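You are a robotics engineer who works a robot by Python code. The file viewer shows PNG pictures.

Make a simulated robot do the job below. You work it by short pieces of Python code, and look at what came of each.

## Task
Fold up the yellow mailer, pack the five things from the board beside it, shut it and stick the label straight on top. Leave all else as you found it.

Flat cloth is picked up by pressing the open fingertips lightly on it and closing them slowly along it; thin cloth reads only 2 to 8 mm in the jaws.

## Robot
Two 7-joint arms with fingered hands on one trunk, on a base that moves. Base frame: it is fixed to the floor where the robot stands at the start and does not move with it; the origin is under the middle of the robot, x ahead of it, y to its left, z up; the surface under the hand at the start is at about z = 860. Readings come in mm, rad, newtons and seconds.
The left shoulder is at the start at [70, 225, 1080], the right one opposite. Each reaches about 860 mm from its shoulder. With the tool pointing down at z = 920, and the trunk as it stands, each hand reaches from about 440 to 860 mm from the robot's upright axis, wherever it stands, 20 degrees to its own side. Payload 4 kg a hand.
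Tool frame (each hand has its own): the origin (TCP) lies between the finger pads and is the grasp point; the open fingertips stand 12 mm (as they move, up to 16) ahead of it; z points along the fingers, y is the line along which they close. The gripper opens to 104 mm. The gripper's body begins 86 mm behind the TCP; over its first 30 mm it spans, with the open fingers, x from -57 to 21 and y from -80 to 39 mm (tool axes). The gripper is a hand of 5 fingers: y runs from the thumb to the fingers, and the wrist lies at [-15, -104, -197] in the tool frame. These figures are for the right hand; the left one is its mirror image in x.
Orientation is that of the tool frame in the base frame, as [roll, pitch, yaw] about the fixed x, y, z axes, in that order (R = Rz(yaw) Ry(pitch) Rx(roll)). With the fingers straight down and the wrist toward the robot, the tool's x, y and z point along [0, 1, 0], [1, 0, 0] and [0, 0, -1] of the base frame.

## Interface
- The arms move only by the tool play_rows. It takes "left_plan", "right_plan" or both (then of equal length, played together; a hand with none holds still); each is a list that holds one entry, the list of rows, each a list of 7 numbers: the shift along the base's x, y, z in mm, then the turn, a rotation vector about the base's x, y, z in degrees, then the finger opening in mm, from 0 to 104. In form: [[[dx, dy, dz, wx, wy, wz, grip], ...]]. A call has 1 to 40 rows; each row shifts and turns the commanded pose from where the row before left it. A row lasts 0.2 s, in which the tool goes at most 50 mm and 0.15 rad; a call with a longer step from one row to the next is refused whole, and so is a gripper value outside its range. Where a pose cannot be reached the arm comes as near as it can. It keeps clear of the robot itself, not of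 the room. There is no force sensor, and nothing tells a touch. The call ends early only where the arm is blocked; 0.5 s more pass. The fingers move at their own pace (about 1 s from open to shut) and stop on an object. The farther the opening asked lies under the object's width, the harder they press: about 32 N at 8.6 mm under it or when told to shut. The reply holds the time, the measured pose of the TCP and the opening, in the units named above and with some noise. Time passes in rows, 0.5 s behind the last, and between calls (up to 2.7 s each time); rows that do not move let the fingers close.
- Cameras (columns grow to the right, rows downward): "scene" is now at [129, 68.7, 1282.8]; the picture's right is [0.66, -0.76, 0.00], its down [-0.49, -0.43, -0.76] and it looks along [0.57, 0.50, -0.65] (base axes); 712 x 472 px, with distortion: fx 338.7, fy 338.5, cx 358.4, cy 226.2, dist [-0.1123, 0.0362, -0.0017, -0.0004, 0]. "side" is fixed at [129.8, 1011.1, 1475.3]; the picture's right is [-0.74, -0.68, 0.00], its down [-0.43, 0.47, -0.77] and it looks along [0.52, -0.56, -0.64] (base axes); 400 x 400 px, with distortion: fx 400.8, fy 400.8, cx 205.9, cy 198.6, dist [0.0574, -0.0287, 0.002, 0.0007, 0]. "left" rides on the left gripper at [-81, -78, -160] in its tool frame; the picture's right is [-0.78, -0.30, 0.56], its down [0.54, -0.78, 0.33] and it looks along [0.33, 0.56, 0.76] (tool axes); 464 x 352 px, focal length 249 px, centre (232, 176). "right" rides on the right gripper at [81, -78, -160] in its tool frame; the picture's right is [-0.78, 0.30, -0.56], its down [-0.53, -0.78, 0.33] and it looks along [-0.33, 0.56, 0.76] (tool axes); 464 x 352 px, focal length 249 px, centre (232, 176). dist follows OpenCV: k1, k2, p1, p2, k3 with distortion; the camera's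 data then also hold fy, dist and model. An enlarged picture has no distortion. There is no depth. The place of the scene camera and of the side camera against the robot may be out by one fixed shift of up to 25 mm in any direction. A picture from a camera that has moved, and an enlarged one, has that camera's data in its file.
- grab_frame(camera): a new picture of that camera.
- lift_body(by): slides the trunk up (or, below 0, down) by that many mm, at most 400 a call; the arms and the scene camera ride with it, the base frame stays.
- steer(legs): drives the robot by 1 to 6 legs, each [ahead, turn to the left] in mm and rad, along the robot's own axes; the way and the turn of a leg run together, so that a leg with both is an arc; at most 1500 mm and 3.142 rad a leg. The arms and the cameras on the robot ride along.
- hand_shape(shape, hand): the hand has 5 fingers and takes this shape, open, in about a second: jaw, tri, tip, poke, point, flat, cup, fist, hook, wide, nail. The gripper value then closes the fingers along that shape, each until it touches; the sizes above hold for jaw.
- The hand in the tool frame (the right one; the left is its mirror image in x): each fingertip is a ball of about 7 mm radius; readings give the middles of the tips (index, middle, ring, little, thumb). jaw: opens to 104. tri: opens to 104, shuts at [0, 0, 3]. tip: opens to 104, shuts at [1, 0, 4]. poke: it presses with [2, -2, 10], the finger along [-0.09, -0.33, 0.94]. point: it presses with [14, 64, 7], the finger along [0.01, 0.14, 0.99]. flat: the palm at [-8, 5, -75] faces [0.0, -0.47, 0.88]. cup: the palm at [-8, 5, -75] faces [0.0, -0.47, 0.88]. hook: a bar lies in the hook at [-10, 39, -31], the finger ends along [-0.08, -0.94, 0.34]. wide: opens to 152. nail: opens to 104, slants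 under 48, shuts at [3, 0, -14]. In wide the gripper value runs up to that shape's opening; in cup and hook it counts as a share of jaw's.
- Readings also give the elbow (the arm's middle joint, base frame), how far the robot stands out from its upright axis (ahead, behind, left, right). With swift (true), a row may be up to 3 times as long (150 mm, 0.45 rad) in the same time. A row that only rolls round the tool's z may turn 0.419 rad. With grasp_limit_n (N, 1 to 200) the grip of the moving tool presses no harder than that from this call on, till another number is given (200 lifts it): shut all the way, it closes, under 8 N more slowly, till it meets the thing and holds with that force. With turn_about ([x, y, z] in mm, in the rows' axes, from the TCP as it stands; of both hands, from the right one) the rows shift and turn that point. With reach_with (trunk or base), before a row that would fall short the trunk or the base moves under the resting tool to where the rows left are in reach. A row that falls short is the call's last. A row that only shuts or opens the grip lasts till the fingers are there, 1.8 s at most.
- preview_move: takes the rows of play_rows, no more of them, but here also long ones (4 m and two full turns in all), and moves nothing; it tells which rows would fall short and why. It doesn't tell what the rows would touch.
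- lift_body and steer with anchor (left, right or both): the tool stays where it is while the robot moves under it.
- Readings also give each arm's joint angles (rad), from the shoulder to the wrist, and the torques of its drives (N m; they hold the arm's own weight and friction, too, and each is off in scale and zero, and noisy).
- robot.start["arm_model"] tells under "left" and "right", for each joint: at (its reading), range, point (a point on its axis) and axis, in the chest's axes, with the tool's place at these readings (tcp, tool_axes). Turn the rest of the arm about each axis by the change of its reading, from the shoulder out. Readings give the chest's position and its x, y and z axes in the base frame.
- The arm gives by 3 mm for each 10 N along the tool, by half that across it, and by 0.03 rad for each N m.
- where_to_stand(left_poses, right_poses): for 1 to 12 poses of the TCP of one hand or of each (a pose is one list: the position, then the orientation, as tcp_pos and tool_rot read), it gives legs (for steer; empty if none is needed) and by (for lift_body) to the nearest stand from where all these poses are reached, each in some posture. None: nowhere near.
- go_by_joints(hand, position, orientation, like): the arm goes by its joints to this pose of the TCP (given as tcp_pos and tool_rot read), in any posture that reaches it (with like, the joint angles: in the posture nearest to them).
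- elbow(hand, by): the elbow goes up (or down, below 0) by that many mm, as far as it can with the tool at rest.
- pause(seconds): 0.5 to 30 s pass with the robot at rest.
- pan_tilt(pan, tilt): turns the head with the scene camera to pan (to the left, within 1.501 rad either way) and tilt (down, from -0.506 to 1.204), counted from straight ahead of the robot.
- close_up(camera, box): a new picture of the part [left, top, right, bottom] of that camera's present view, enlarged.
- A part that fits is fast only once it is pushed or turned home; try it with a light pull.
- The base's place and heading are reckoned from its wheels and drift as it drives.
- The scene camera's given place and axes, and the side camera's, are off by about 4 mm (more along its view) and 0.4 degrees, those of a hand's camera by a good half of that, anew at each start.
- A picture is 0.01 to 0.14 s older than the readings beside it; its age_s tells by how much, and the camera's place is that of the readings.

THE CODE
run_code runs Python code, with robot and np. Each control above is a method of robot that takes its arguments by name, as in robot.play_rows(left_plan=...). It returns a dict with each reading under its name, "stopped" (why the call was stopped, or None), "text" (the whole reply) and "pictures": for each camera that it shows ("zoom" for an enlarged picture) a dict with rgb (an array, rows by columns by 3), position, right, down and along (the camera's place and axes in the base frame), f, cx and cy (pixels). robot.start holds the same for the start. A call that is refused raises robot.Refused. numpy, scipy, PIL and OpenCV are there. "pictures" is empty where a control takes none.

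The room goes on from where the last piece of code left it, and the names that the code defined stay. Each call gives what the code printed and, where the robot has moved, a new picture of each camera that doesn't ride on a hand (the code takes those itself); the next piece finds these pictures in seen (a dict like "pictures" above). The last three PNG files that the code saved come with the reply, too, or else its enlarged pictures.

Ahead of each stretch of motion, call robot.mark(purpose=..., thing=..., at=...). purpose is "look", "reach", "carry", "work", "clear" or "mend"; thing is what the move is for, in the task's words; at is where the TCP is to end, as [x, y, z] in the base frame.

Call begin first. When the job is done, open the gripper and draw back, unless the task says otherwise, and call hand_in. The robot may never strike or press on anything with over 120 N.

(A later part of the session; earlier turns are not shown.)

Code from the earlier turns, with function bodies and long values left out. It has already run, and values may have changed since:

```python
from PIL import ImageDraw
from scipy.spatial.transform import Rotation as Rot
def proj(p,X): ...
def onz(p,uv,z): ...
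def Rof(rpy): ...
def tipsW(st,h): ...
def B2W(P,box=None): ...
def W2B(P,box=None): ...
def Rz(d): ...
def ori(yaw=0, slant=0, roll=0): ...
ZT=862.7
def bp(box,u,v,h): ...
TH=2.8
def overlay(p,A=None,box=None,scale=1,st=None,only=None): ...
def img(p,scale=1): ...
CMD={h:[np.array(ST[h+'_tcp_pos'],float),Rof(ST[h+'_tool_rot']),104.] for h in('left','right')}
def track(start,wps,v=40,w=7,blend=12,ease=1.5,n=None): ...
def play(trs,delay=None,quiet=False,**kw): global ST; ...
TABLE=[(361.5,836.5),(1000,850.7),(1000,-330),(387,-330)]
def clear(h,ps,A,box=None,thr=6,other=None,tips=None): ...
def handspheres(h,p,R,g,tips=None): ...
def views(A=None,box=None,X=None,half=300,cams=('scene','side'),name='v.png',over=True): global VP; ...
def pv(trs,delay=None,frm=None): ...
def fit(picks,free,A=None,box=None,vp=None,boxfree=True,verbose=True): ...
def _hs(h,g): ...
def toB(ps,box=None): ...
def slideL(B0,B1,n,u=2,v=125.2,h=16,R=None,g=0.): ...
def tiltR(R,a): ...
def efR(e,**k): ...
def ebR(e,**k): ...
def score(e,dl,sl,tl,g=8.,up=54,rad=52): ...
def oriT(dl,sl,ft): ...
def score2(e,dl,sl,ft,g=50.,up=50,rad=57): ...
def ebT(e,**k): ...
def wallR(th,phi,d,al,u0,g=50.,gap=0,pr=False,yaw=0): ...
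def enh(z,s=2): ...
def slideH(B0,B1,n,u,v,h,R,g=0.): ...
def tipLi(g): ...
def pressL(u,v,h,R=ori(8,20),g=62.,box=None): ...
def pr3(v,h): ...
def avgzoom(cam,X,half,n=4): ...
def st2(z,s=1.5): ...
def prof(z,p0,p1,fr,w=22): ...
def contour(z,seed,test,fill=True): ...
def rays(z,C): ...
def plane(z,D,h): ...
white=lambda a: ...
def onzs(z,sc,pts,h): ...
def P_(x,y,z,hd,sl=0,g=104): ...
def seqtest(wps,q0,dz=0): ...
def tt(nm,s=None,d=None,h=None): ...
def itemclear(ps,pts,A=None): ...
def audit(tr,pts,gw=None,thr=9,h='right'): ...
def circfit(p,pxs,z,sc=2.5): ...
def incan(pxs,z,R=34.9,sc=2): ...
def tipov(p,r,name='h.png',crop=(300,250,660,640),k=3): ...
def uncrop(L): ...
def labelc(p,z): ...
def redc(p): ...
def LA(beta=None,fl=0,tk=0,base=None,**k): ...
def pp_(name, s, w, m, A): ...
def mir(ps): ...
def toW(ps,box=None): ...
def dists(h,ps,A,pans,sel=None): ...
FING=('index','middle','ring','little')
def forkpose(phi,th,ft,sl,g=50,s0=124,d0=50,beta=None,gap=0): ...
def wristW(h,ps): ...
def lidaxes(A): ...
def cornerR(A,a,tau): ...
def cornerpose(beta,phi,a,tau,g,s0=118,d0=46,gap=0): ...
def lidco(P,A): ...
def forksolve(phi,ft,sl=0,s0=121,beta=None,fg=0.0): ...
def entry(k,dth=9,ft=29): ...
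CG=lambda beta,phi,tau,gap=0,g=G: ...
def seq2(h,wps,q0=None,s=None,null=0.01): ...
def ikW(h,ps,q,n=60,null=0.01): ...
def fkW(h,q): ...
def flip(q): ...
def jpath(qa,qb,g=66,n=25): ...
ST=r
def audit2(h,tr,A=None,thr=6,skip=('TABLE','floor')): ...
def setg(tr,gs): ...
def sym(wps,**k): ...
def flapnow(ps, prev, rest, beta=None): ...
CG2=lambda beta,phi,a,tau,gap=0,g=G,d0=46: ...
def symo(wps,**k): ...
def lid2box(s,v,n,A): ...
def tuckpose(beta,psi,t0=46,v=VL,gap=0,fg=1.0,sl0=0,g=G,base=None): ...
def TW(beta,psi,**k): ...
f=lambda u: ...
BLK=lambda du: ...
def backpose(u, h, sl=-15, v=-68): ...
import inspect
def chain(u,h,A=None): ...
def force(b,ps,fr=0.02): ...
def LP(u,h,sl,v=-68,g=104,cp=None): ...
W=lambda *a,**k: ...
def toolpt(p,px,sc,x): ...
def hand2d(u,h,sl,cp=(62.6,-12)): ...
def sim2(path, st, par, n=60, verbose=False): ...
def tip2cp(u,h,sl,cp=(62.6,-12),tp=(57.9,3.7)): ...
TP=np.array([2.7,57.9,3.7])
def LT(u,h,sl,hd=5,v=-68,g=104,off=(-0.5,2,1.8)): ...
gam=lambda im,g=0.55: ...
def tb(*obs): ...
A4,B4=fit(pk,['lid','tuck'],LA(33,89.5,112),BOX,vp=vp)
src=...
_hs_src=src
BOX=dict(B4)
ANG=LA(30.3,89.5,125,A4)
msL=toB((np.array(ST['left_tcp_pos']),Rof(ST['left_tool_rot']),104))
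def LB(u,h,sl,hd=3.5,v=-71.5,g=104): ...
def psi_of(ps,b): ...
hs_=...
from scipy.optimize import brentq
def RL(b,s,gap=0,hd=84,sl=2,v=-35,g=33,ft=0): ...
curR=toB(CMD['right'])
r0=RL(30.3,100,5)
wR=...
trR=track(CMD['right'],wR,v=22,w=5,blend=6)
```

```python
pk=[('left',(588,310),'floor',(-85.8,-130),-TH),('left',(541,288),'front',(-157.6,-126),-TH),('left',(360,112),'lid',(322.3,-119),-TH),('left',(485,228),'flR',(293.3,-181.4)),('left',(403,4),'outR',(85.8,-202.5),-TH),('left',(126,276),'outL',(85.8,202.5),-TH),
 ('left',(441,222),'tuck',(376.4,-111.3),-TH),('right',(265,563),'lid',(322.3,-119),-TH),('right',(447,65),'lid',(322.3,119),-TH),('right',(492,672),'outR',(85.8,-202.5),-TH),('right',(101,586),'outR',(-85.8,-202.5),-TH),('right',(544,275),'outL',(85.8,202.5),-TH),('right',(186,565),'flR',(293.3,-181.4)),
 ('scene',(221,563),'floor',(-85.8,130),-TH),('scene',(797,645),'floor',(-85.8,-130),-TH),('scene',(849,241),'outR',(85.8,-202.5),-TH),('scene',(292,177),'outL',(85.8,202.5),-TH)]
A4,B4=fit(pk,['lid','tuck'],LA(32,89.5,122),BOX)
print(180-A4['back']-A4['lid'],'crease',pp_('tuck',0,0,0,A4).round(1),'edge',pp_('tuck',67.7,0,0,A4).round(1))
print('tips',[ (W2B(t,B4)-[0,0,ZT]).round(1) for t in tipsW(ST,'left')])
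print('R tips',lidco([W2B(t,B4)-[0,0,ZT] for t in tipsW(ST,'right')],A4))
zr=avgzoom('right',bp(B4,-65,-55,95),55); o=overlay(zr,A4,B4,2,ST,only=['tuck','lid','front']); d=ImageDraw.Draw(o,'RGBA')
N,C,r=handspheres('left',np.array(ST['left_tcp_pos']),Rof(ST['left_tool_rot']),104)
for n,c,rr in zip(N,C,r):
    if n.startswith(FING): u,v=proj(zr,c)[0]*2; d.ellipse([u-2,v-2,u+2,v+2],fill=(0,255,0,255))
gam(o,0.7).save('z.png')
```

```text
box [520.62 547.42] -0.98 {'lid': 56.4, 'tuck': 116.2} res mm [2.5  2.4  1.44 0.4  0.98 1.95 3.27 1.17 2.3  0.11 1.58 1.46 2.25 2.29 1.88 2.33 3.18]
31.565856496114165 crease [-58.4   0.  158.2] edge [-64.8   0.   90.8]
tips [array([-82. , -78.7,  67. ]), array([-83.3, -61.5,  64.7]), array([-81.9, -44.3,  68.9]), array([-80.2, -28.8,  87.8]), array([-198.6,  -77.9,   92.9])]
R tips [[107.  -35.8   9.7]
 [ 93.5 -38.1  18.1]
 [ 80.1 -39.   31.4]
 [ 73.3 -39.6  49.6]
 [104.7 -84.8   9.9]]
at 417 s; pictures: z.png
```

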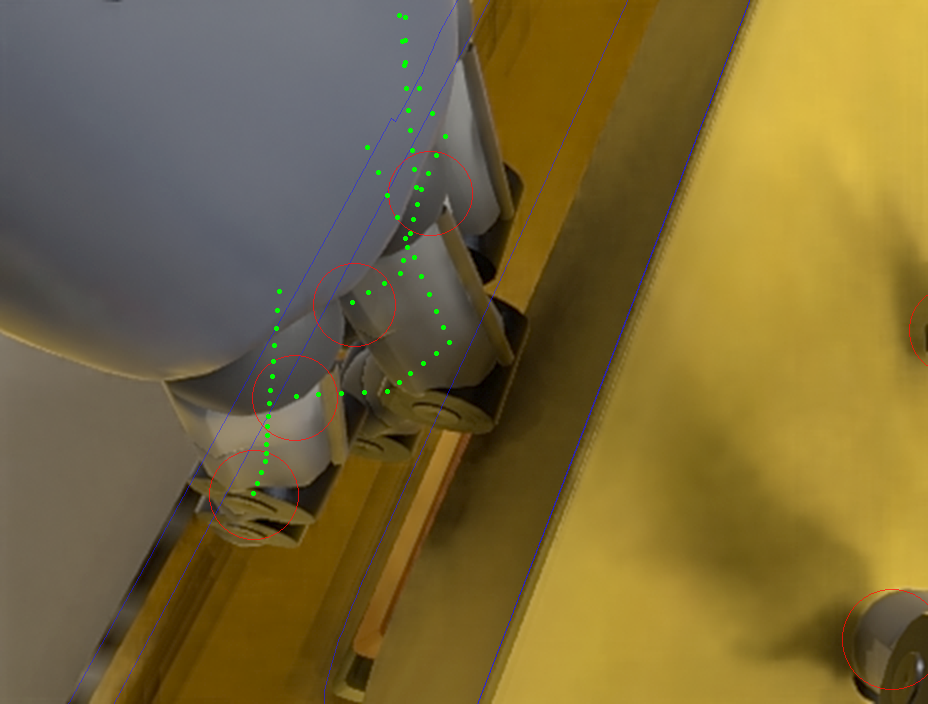

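```python
Rl=Rof(ST['left_tool_rot']); pl=np.array(ST['left_tcp_pos'])
# calibrate the offset with the index knuckles, then read the middle's
for nm,px,x in(('idx pip',(252,503),-14),('idx dip',(250,531),-13),('mid pip',(438,411),3),('mid dip',(375,447),4),('mid pip far',(500,305),19),('ring pip far',(500,175),35.5)):
    print(nm,[toolpt(zr,px,2,x+dx).round(1) for dx in(0,-2)])
```

```text
idx pip [array([-14. ,  52. , -22.9]), array([-16. ,  49.8, -31.1])]
idx dip [array([-13. ,  59.1,  -2.6]), array([-15. ,  56.6, -11.4])]
mid pip [array([  3. ,  66. , -37.8]), array([  1. ,  63.9, -43.4])]
mid dip [array([ 4. , 69.6, -8.5]), array([  2. ,  67.5, -14.8])]
mid pip far [array([ 19. ,  66.3, -44.5]), array([ 17. ,  64.6, -48.8])]
ring pip far [array([ 35.5,  57.5, -49.1]), array([ 33.5,  56.3, -52.6])]
at 417 s; pictures: none, as the robot has not moved
```

```python
old="k={'middle':1,'ring':0.4}.get(n,0); pip=np.array([m[0],I(35,45,45)+dy+k*I(2,7,13),I(-34,-37,-39)+dz-3*k]); dip=t+[0,I(13,5,-5.5)+k*I(2,6,12.5),I(-13,-17,-19)]"
new="k={'middle':1,'ring':0.7}.get(n,0); pip=np.array([m[0],I(35,45,45)+dy+k*I(3,9,16.5),I(-34,-37,-39)+dz-2*k]); dip=t+[0,I(13,5,-5.5)+k*I(2,6,12.5),I(-13,-17,-19)-2*k]"
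exec(_hs_src.replace(old,new)); exec(hs_.replace(old,new))
BOX=dict(B4); ANG=LA(31.5,89.5,122,A4)
msL=toB((np.array(ST['left_tcp_pos']),Rof(ST['left_tool_rot']),104)); t0=msL[0]+msL[1]@TP; hd0=np.degrees(np.arctan2(msL[1][1,1],msL[1][0,1])); print(t0,hd0)
sched=[(31.5,t0[0],t0[2],-12.6),(28,-81,66.5,-3),(25,-80.5,68.5,8),(22,-81,74,18),(19,-84,82,24),(16,-94,87,25),(13,-112,94,25)]
for b,u,h,sl in sched:
    ps=LB(u,h,sl,hd=hd0,v=t0[1]); p=psi_of(ps,b); A=LA(b,89.5,max(p,98)); print(b,p,pp_('tuck',67.7,0,0,A).round(),dists('left',ps,A,['tuck']),round(dists('left',ps,A,['lid'])[0],1),dists('left',ps,A,['front']),clear('left',toW(ps),A,thr=-9,other=toW(RL(b,107))))
offL_=np.array(ST['left_tcp_pos'])-CMD['left'][0]; offR_=np.array(ST['right_tcp_pos'])-CMD['right'][0]
S=np.array(sched); bs=np.r_[31.5,np.linspace(31,13,16)]
trL=[];trR=[]
for i,b in enumerate(bs):
    u,h,sl=[np.interp(-b,-S[:,0],S[:,j]) for j in(1,2,3)]; ps=toW(LB(u,h,sl,hd=hd0,v=t0[1])); trL.append((ps[0]-offL_,ps[1],104.))
    ps=toW(RL(b,107,gap=-1 if i==0 else -2.5,hd=83,v=-36)); trR.append((ps[0]-offR_,ps[1],33.))
print(trL[0][0]-CMD['left'][0],trR[0][0]-CMD['right'][0])
pv({'left':trL,'right':trR})
```

```text
[-83.7  -69.49  65.75] 2.914609456662338
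31.5 124 [-56.   0.  90.] (-0.01892730115337038, 'tuck', 'middle') 19.6 (-1.3827319384061951, 'front', 'middletip') 
28 121 [-60.   0.  82.] (-0.5023850280242481, 'tuck', 'middle') 18.4 (1.3484258309091581, 'front', 'indextip') 
25 116 [-66.   0.  74.] (-0.09204272598487506, 'tuck', 'middle') 17.7 (1.0623935968724867, 'front', 'indextip') 
22 112 [-71.   0.  66.] (-0.13176091349301622, 'tuck', 'middle') 11.9 (2.408226674792628, 'front', 'middletip') 
19 108 [-75.   0.  58.] (-0.40353747314164856, 'tuck', 'indextip') 9.8 (4.451217701528918, 'front', 'middletip') 
16 91 [-86.   0.  50.] (3.446130932763703, 'tuck', 'indextip') 11.7 (7.189167297538365, 'front', 'middletip') 
13 60 [-84.   0.  42.] (22.219149099513018, 'tuck', 'indextip') 25.6 (21.816632553433728, 'front', 'indextip') 
Traceback (most recent call last):
  File "code245", line 14, in <module>
    ps=toW(RL(b,107,gap=-1 if i==0 else -2.5,hd=83,v=-36)); trR.append((ps[0]-offR_,ps[1],33.))
           ~~^^^^^^^^^^^^^^^^^^^^^^^^^^^^^^^^^^^^^^^^^^^^
  File "code241", line 7, in RL
    m=brentq(lambda m: dists('right',mk(m),A,['lid'])[0]-gap+0.7,7.5,60); return mk(m)
ValueError: f(a) and f(b) must have different signs
at 417 s; pictures: none, as the robot has not moved
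```

```python
def RL(b,s,gap=0,hd=84,sl=2,v=-35,g=33,ft=0):
    A=LA(b,89.5,110); R=oriT(hd,sl,ft); T=_hs('right',g)[3][0]
    mk=lambda m:(pp_('lid',s,v,m,A)-R@T,R,g)
    m=brentq(lambda m: dists('right',mk(m),A,['lid'])[0]-1,6,60); return mk(m-1.7+gap)
trL=[];trR=[]
for i,b in enumerate(bs):
    u,h,sl=[np.interp(-b,-S[:,0],S[:,j]) for j in(1,2,3)]; ps=toW(LB(u,h,sl,hd=hd0,v=t0[1])); trL.append((ps[0]-offL_,ps[1],104.))
    ps=toW(RL(b,107,gap=-1 if i==0 else -2.5,hd=84,v=-36)); trR.append((ps[0]-offR_,ps[1],33.))
print(trL[0][0]-CMD['left'][0],trR[0][0]-CMD['right'][0])
robot.mark(purpose='work',thing='press the mailer lid down so the tuck flap goes in',at=[float(x) for x in trR[-1][0]])
if pv({'left':trL,'right':trR}): play({'left':trL,'right':trR})
A2=LA(13,89.5,98)
views(A=A2,X=bp(BOX,0,0,70),half=150,cams=('scene','left','right'))
```

```text
[-0.03 -0.02 -0.11] [-1.18 -0.45 -2.29]
17 rows; every row is in reach left 
t 420.5 stopped: None base [-39.1, 498.3, 0.075] chest z 1299.4
left [351.5, 474.2, 933.7] [2.709, 0.004, 1.603] grip 102.8 jaw 
   q [1.042, 0.117, -1.983, 2.018, -0.101, -1.888, 1.929] tau [11.37, -2.91, 7.75, 2.81, -0.83, -0.2, 0.03] elbow [284.8, 771.8, 1123.9]
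right [504.3, 488.6, 966.7] [3.112, 0.008, 3.022] grip 32.9 jaw 
   q [0.909, 0.501, -0.991, 1.504, 1.367, -1.161, -0.646] tau [15.31, 1.01, 3.92, 3.66, 0.45, 0.08, 0.1] elbow [292.8, 155.6, 1124.1]
left off [0.42 0.99 0.39] [-0.24  0.21 -0.09] tips [[-5.9, 56.7, 3.3], [10.7, 58.9, 4.5], [27.7, 60.2, -0.2], [43.0, 58.5, -19.3], [0.0, -59.3, 0.6]]
right off [ 0.98 -0.21  0.99] [-0.36 -0.42  0.12] tips [[6.4, 23.1, 4.1], [-9.7, 22.8, 4.1], [-28.0, 24.2, -0.1], [-43.4, 25.9, -11.9], [0.9, -23.3, 3.5]]
at 421 s; pictures: scene, side, scene_v.png, left_v.png, right_v.png
```

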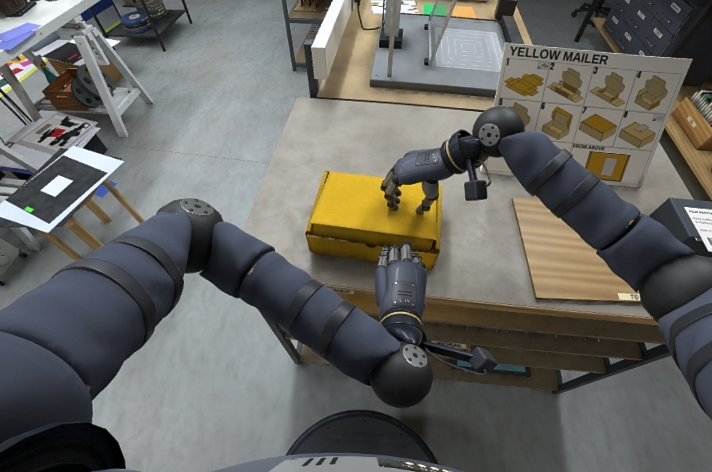

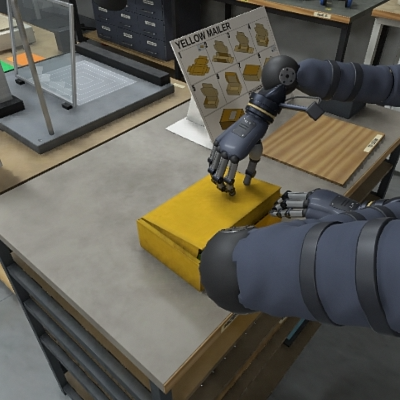

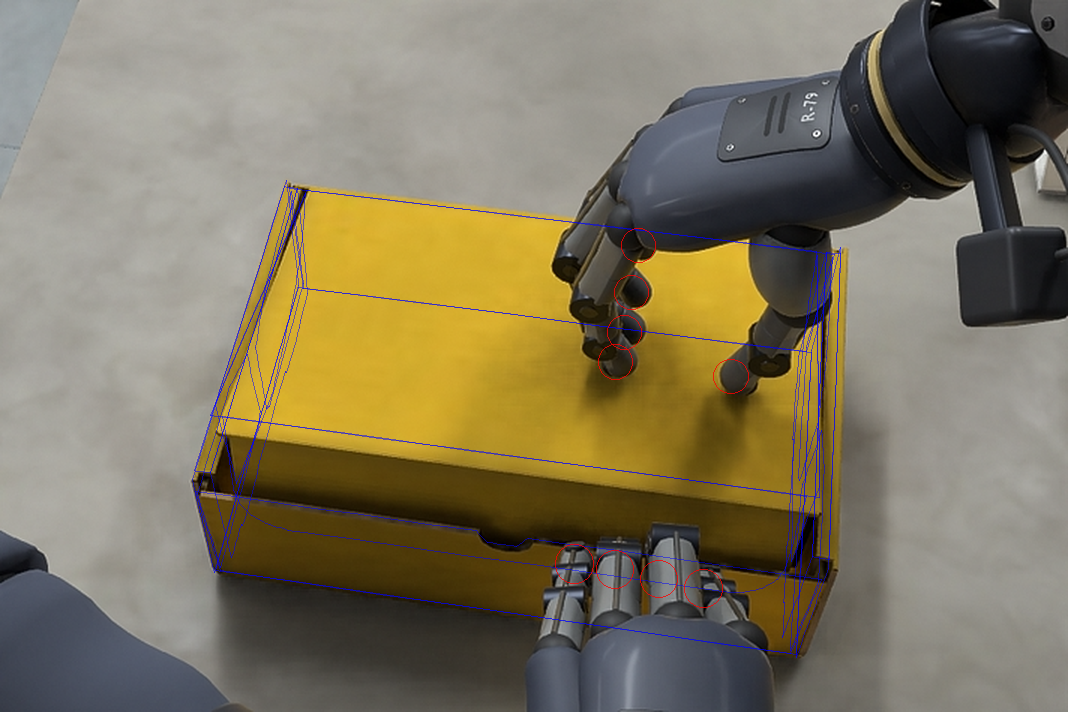

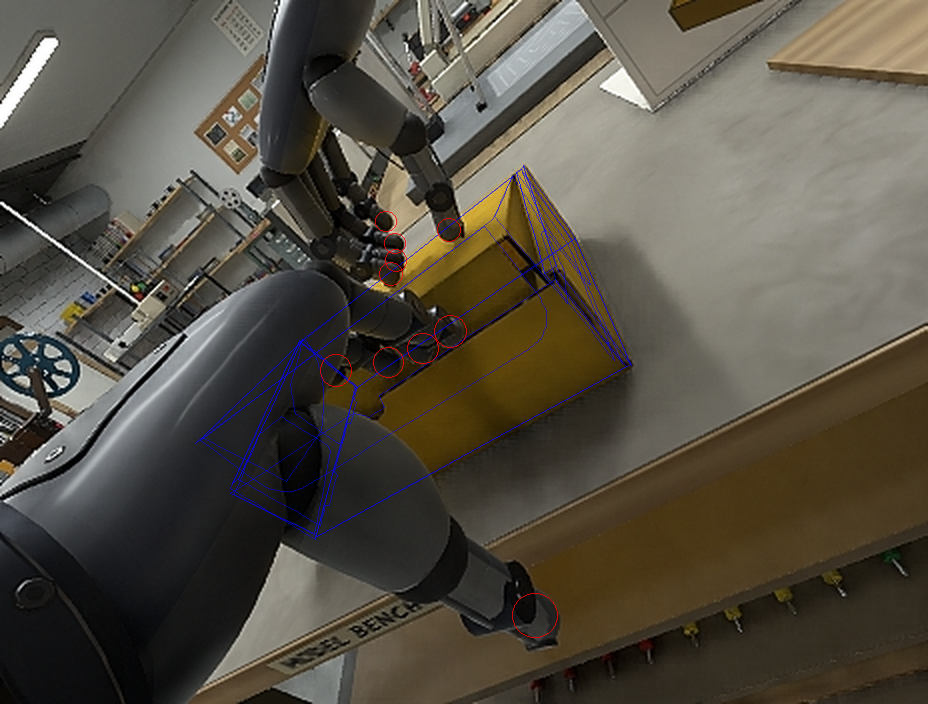

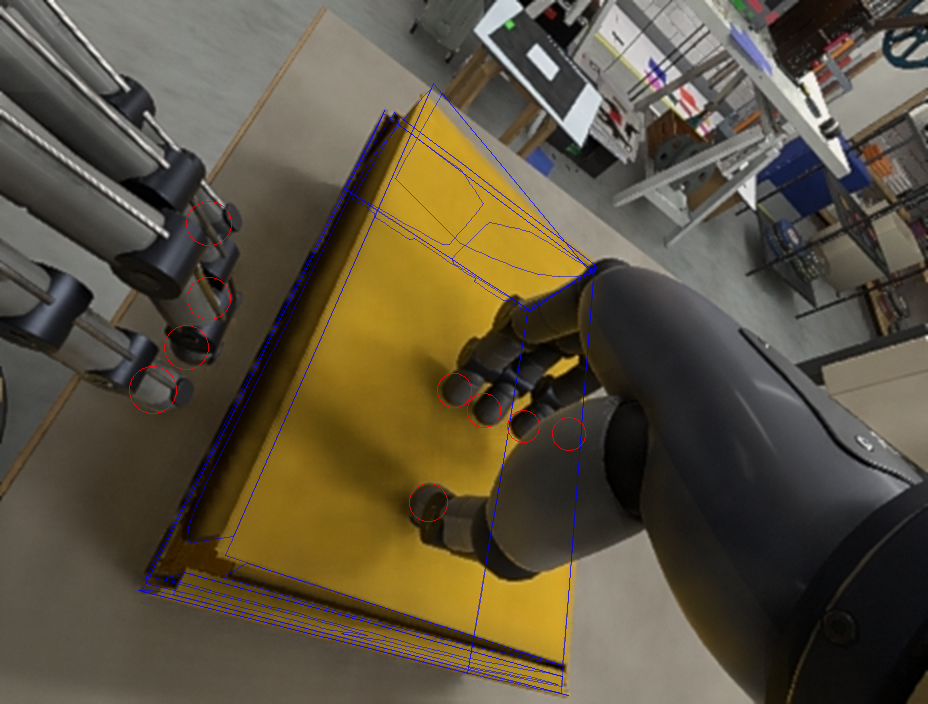

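```python
pk=[('scene',(217,433),'lid',(322.3,119),-TH),('scene',(820,515),'lid',(322.3,-119),-TH),('left',(504,236),'lid',(322.3,-119),-TH),('right',(228,559),'lid',(322.3,-119),-TH),
('scene',(220,572),'floor',(-85.8,130),-TH),('scene',(803,653),'floor',(-85.8,-130),-TH),('scene',(848,250),'outR',(85.8,-202.5),-TH),('scene',(287,182),'outL',(85.8,202.5),-TH),('left',(630,365),'floor',(-85.8,-130),-TH),('left',(526,166),'outR',(85.8,-202.5),-TH)]
A4,B4=fit(pk,['lid'],LA(10,89.5,98),BOX); b0=180-A4['back']-A4['lid']; print(b0)
print('R tips',lidco([W2B(t,B4)-[0,0,ZT] for t in tipsW(ST,'right')],A4))
BOX=dict(B4); ANG=dict(A4)
H=B2W(pp_('lid',0,0,0,ANG)+[0,0,ZT],BOX); ax=Rz(np.degrees(BOX['yaw']))@np.array([0,1.,0])
tipW=tipsW(ST,'right')[0]
def lidmove(db): return Rot.from_rotvec(ax*np.radians(db)).apply(tipW-H)+H-tipW
print(lidmove(-b0))
```

```text
box [521.87 546.64] -1.02 {'lid': 79.0} res mm [1.96 0.36 2.39 4.6  2.88 2.27 2.04 1.79 3.12 2.35]
9.006130112689448
R tips [[105.4 -34.6  12.1]
 [ 89.7 -36.5  14.7]
 [ 72.3 -37.1  21.9]
 [ 59.  -37.3  36.2]
 [104.6 -81.3  11.5]]
[ -3.2    0.06 -16.36]
at 421 s; pictures: none, as the robot has not moved
```

```python
zl=avgzoom('left',bp(BOX,-30,-85,85),70); gam(overlay(zl,ANG,BOX,2,ST,only=['lid','back','outR','front']),0.7).save('z.png')
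zd=avgzoom('side',bp(BOX,0,40,75),160); gam(overlay(zd,ANG,BOX,2.2,ST,only=['lid','back','outL','front']),0.7).save('z3.png')
zs=avgzoom('scene',bp(BOX,-30,-70,85),70); gam(overlay(zs,ANG,BOX,1.5,ST,only=['lid','back','outR','front']),0.7).save('z2.png')
```

```text
at 421 s; pictures: z.png, z3.png, z2.png
```

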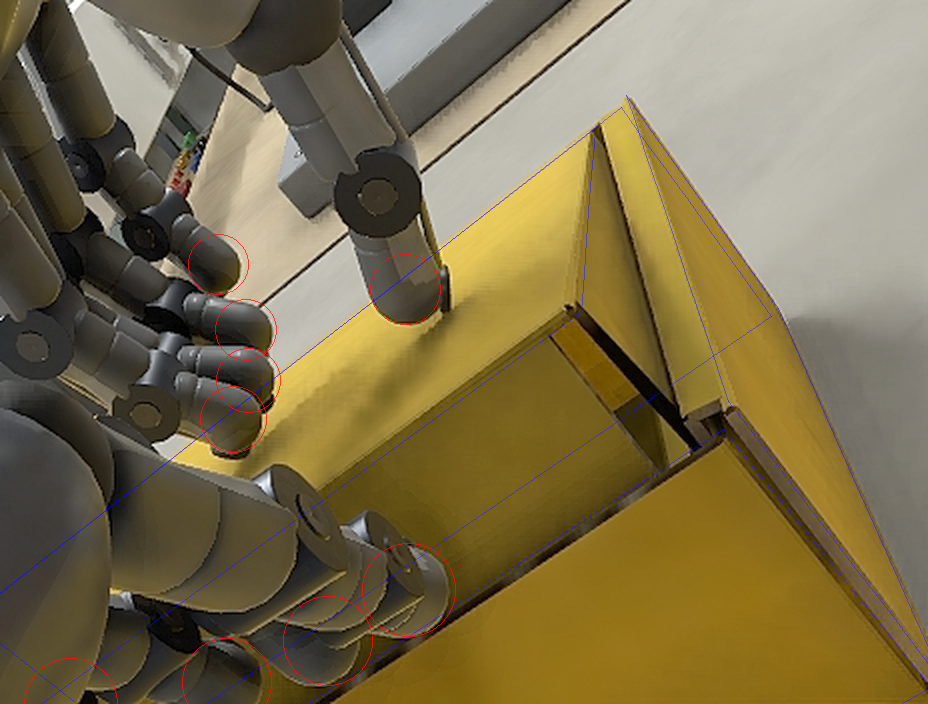

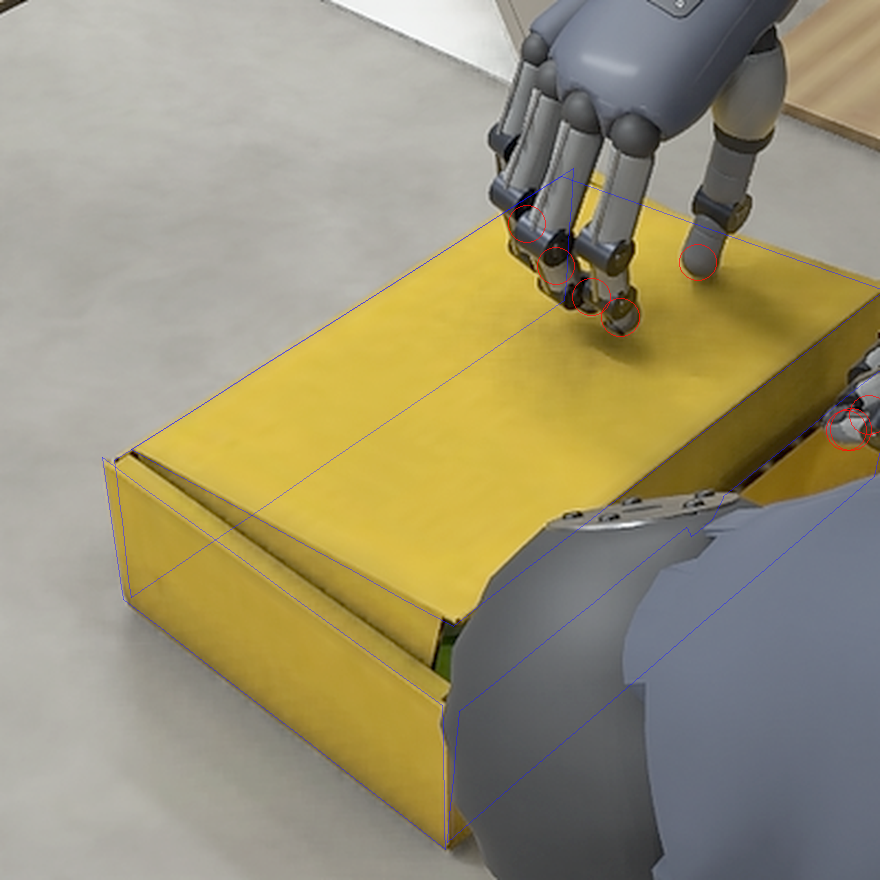

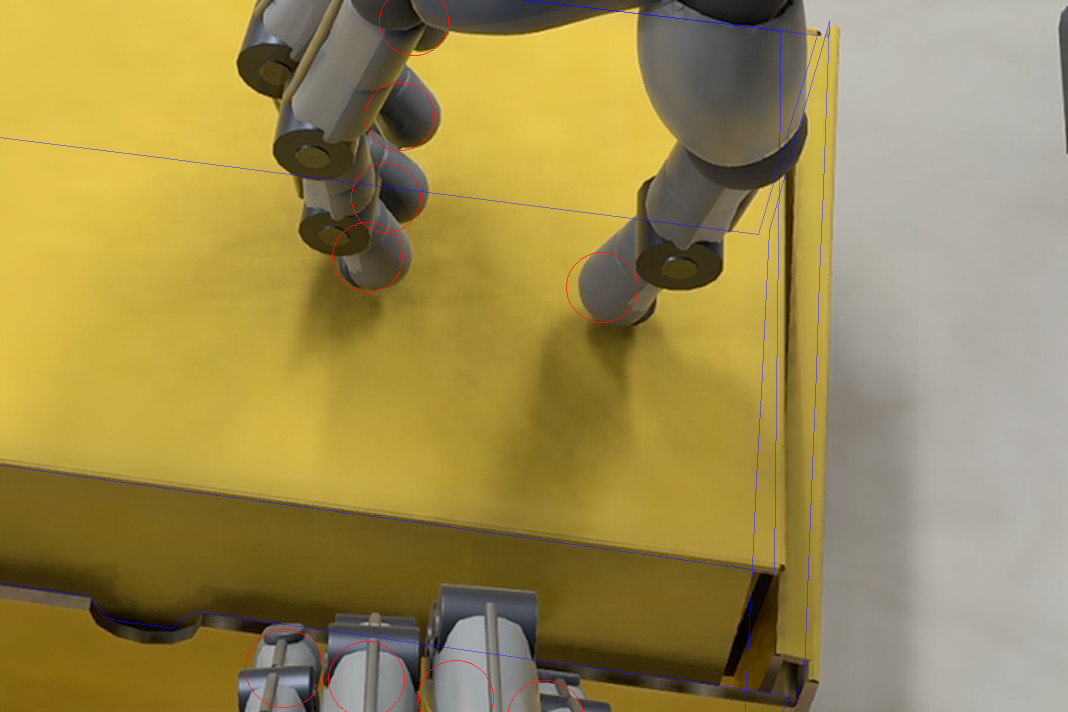

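```python
p0=CMD['right'][0].copy()
wp=[(p0+lidmove(-5),CMD['right'][1],33.),(p0+lidmove(-10.5),CMD['right'][1],33.)]
tr=track(CMD['right'],wp,v=4,w=5,blend=2)
robot.mark(purpose='work',thing='press the mailer lid home',at=[float(x) for x in wp[-1][0]])
play({'right':tr})
A2=LA(0,89.5,92)
zl=avgzoom('left',bp(BOX,-30,-85,70),70); gam(overlay(zl,A2,BOX,2,ST,only=['lid']),0.7).save('z.png')
zd=avgzoom('side',bp(BOX,0,40,75),160); gam(overlay(zd,A2,BOX,2.2,ST,only=['lid']),0.7).save('z3.png')
zs=avgzoom('scene',bp(BOX,-10,0,65),115); gam(overlay(zs,A2,BOX,1.5,ST,only=['lid']),0.7).save('z2.png')
```

```text
t 422.4 stopped: None base [-39.2, 498.3, 0.075] chest z 1299.4
left [351.5, 473.9, 933.4] [2.709, 0.004, 1.601] grip 102.5 jaw 
   q [1.042, 0.115, -1.983, 2.018, -0.099, -1.888, 1.929] tau [11.63, -2.09, 7.78, 2.87, -0.79, -0.31, 0.03] elbow [287.2, 771.0, 1124.8]
right [499.4, 488.0, 947.2] [3.112, 0.008, 3.022] grip 33.6 jaw 
   q [0.876, 0.501, -0.998, 1.494, 1.354, -1.131, -0.668] tau [14.97, 2.0, 4.07, 3.73, 0.26, 0.11, 0.04] elbow [286.4, 152.8, 1119.1]
left off [0.42 0.69 0.09] [-0.24  0.21 -0.21] tips 
right off [-0.45 -0.87  0.6 ] [-0.36 -0.42  0.12] tips [[6.4, 23.1, 4.1], [-9.7, 22.8, 4.1], [-28.0, 24.2, -0.1], [-43.4, 25.9, -11.9], [0.1, -24.1, 3.2]]
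at 422 s; pictures: scene, side, z.png, z3.png, z2.png
```

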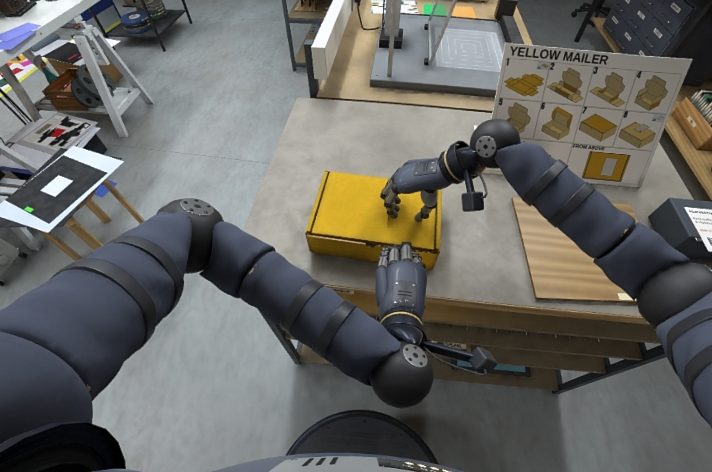

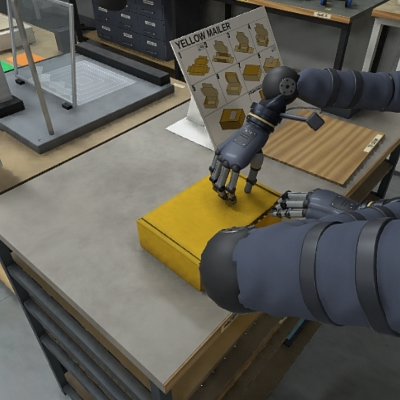

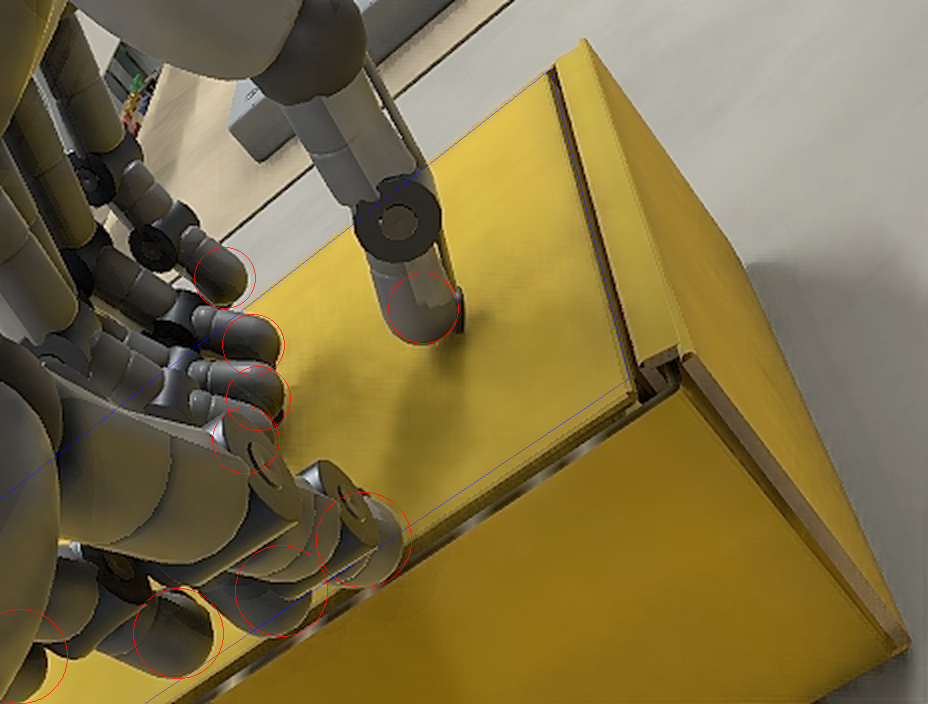

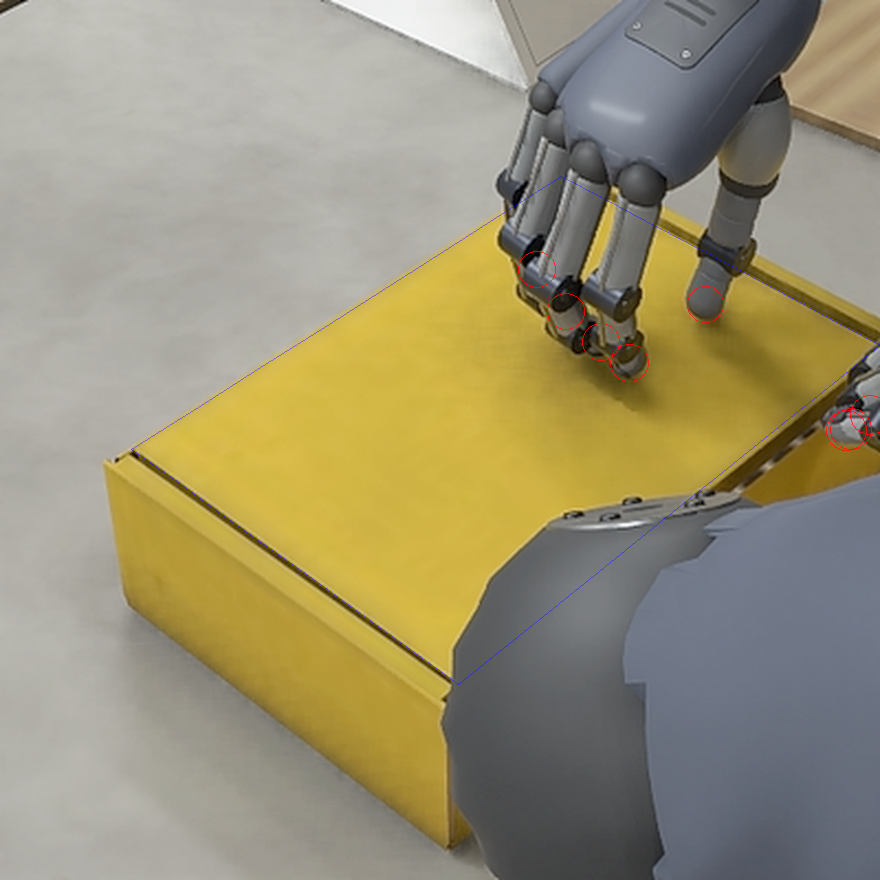

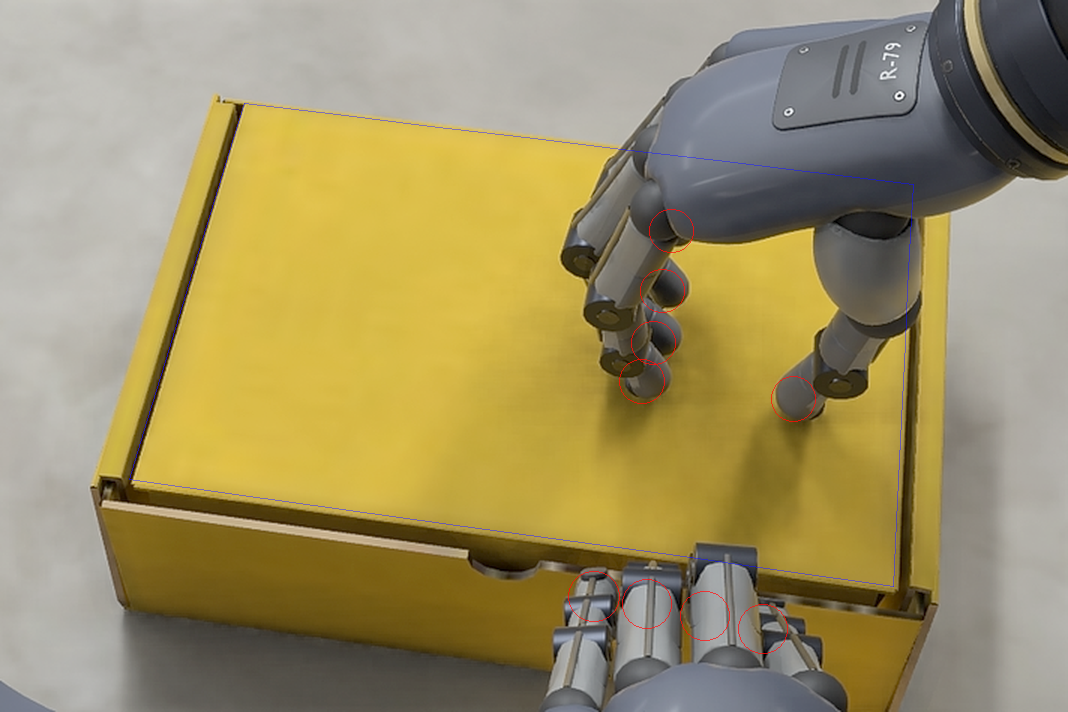

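```python
wR=[(CMD['right'][0]+[0,-2,20],CMD['right'][1],33.),(CMD['right'][0]+[0,-20,60],ori(75,4),36.)]
tr=track(CMD['right'],wR,v=18,w=5,blend=4)
robot.mark(purpose='clear',thing='lid of the mailer',at=[float(x) for x in wR[-1][0]])
play({'right':tr})
zl=avgzoom('left',bp(BOX,-30,-85,70),70); gam(overlay(zl,A2,BOX,2,ST,only=['lid']),0.7).save('z.png')
zs=avgzoom('scene',bp(BOX,-10,0,65),115); gam(overlay(zs,A2,BOX,1.5,ST,only=['lid']),0.7).save('z2.png')
```

```text
t 424.6 stopped: None base [-39.2, 498.3, 0.075] chest z 1299.4
left [351.7, 473.8, 933.3] [2.709, 0.004, 1.601] grip 102.5 jaw 
   q [1.042, 0.115, -1.983, 2.018, -0.099, -1.888, 1.929] tau [11.69, -2.44, 7.68, 3.01, -0.79, -0.31, 0.03] elbow [287.2, 771.0, 1124.8]
right [500.0, 468.8, 1005.0] [3.071, 0.0, 2.879] grip 36.8 jaw 
   q [0.899, 0.595, -0.93, 1.663, 1.328, -1.152, -0.443] tau [16.37, 2.58, 5.82, 4.0, 0.22, 0.74, 0.02] elbow [278.6, 125.9, 1130.9]
left off [ 0.62  0.59 -0.01] [-0.24  0.21 -0.21] tips 
right off [ 0.15 -0.07 -1.6 ] [ 0.04 -0.01 -0.05] tips [[5.9, 24.9, 3.9], [-11.6, 25.7, 3.7], [-26.9, 25.1, -0.7], [-43.0, 27.3, -12.1], [0.6, -25.6, 2.7]]
at 425 s; pictures: scene, side, z.png, z2.png
```

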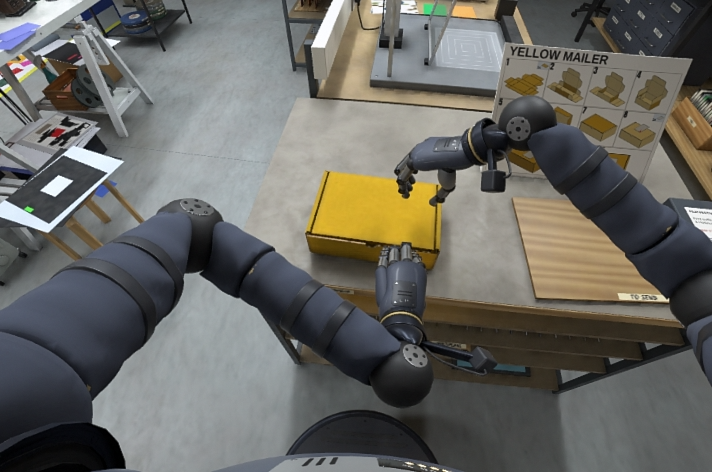

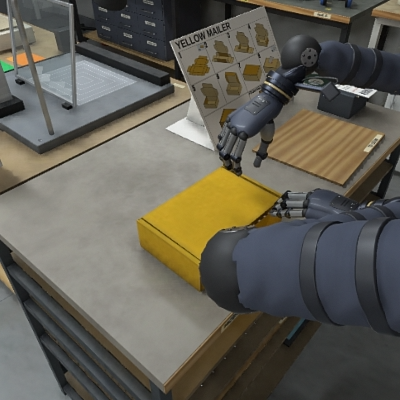

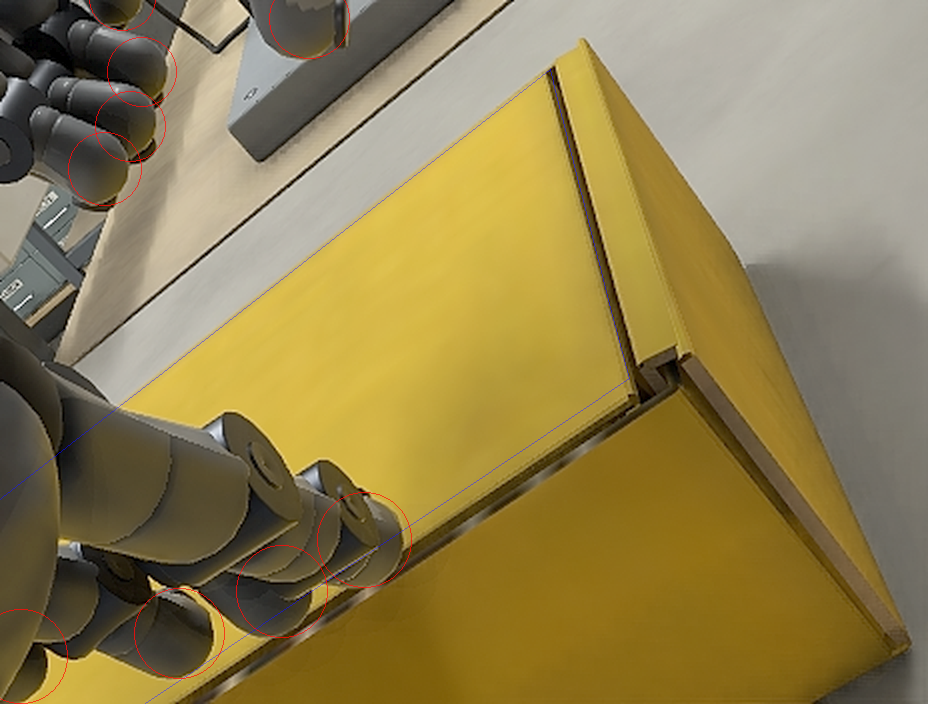

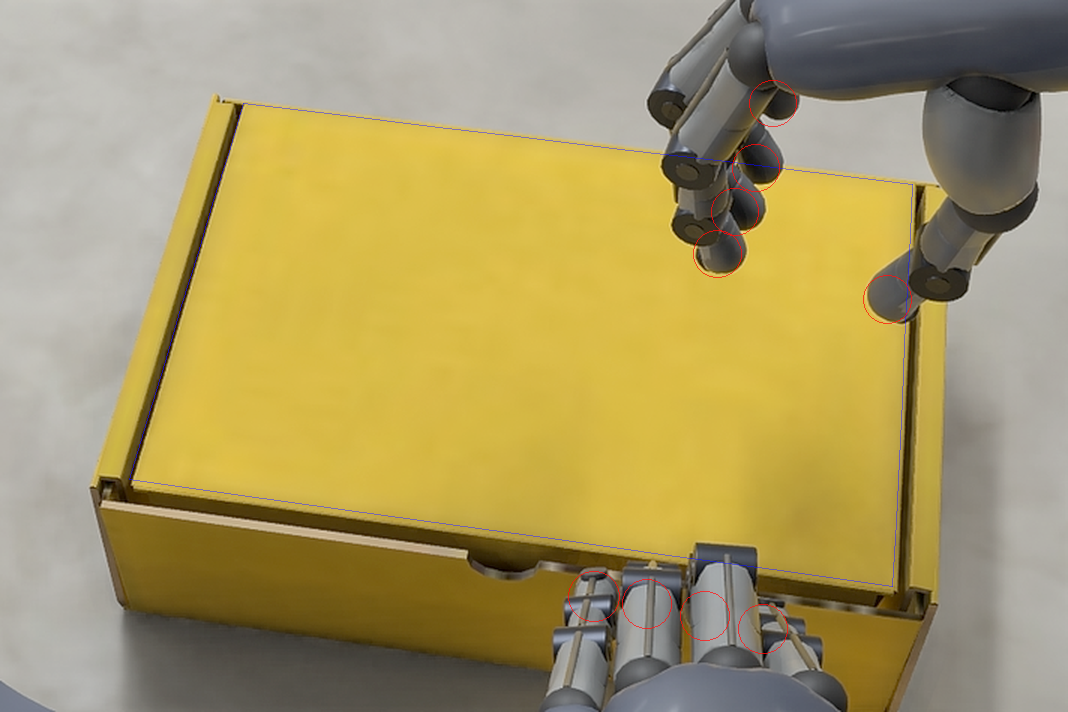

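```python
ANG=LA(-0.7,89.5,92)
zd=avgzoom('side',np.array([570,-170,930.]),130,n=6); gam(img(zd,2.2),0.7).save('z3.png')
zs=avgzoom('scene',np.array([590,-140,930.]),160); gam(img(zs,1.5),0.7).save('z2.png')
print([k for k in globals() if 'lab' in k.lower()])
```

```text
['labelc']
at 425 s; pictures: z3.png, z2.png
```

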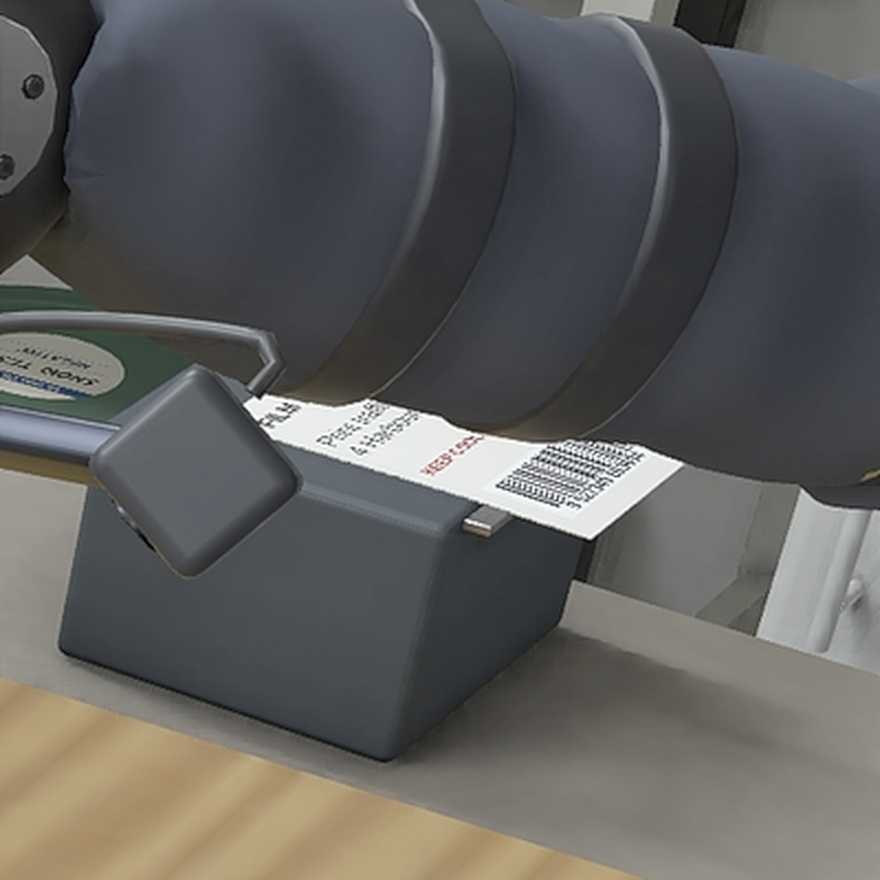

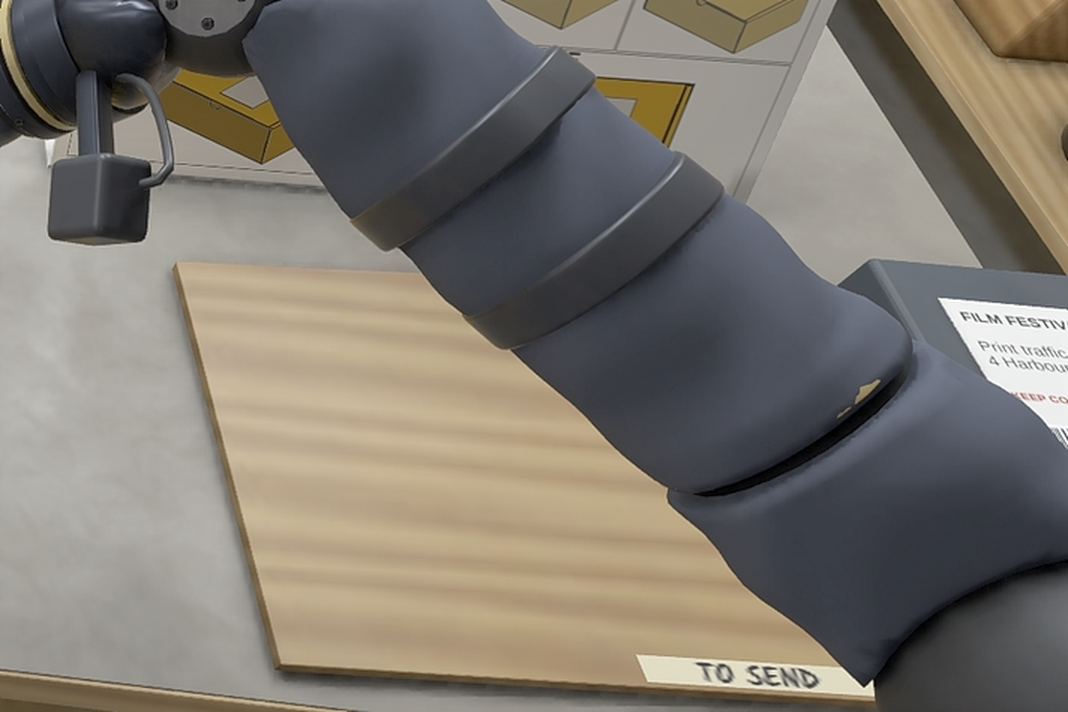

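```python
f=lambda px,z: onz(zd,np.array(px)/2.2,z).round(1)
for nm,px in(('far-left',(58,655)),('near-left',(390,764)),('near-right',(566,615))): print(nm,f(px,860))
for z in(930,935,940,945): print(z,'top near-left',f((447,535),z),'label',f((590,540),z),f((684,463),z),f((245,402),z),'scene far-left',onz(zs,np.array((938,297))/1.5,z).round(1),onz(zs,np.array((1066,308))/1.5,z).round(1),onz(zs,np.array((985,378))/1.5,z).round(1))
print(TABLE); print(robot.start['arm_model']['right']['range'])
print({k:v for k,v in ST.items() if not k.startswith(('left','right','pictures','text'))})
```

```text
far-left [ 648.8 -107.3  860. ]
near-left [ 541.9 -112.4  860. ]
near-right [ 546.  -236.2  860. ]
930 top near-left [ 543.8 -116.6  930. ] label [ 512.4 -140.8  930. ] [ 514.3 -206.6  930. ] [ 629.6 -158.7  930. ] scene far-left [ 629.7 -136.   930. ] [ 631.5 -199.2  930. ] [ 576.3 -136.1  930. ]
935 top near-left [ 539.8 -106.1  935. ] label [ 508.8 -130.1  935. ] [ 510.7 -195.3  935. ] [ 624.8 -147.9  935. ] scene far-left [ 624.7 -130.1  935. ] [ 626.6 -192.7  935. ] [ 571.8 -130.1  935. ]
940 top near-left [535.9 -95.7 940. ] label [ 505.1 -119.4  940. ] [ 507. -184.  940.] [ 620.1 -137.   940. ] scene far-left [ 619.8 -124.1  940. ] [ 621.6 -186.1  940. ] [ 567.4 -124.1  940. ]
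945 top near-left [532.  -85.2 945. ] label [ 501.5 -108.7  945. ] [ 503.4 -172.7  945. ] [ 615.4 -126.2  945. ] scene far-left [ 614.8 -118.2  945. ] [ 616.6 -179.6  945. ] [ 562.9 -118.2  945. ]
[(361.5, 836.5), (1000, 850.7), (1000, -330), (387, -330)]
[[-1.15192, 2.96706], [-0.40143, 2.56563], [-2.56563, 2.56563], [0.03491, 2.51327], [-2.86234, 2.86234], [-2.00713, 2.00713], [-3.00197, 3.00197]]
{'stopped': None, 't': 424.6, 'trunk travel left (down, up)': [-795.0, 145.0], 'robot x, y, heading': [-39.2, 498.3, 0.075], 'stands out': [609.0, 270.0, 318.0, 477.0], 'chest position': [-46.6, 499.4, 1299.4], 'chest axes': [[0.9973, 0.0731, -0.0002], [-0.0731, 0.9973, 0.0001], [0.0002, -0.0001, 1.0]], 'head pan, tilt': [0.08, 0.948]}
at 425 s; pictures: none, as the robot has not moved
```

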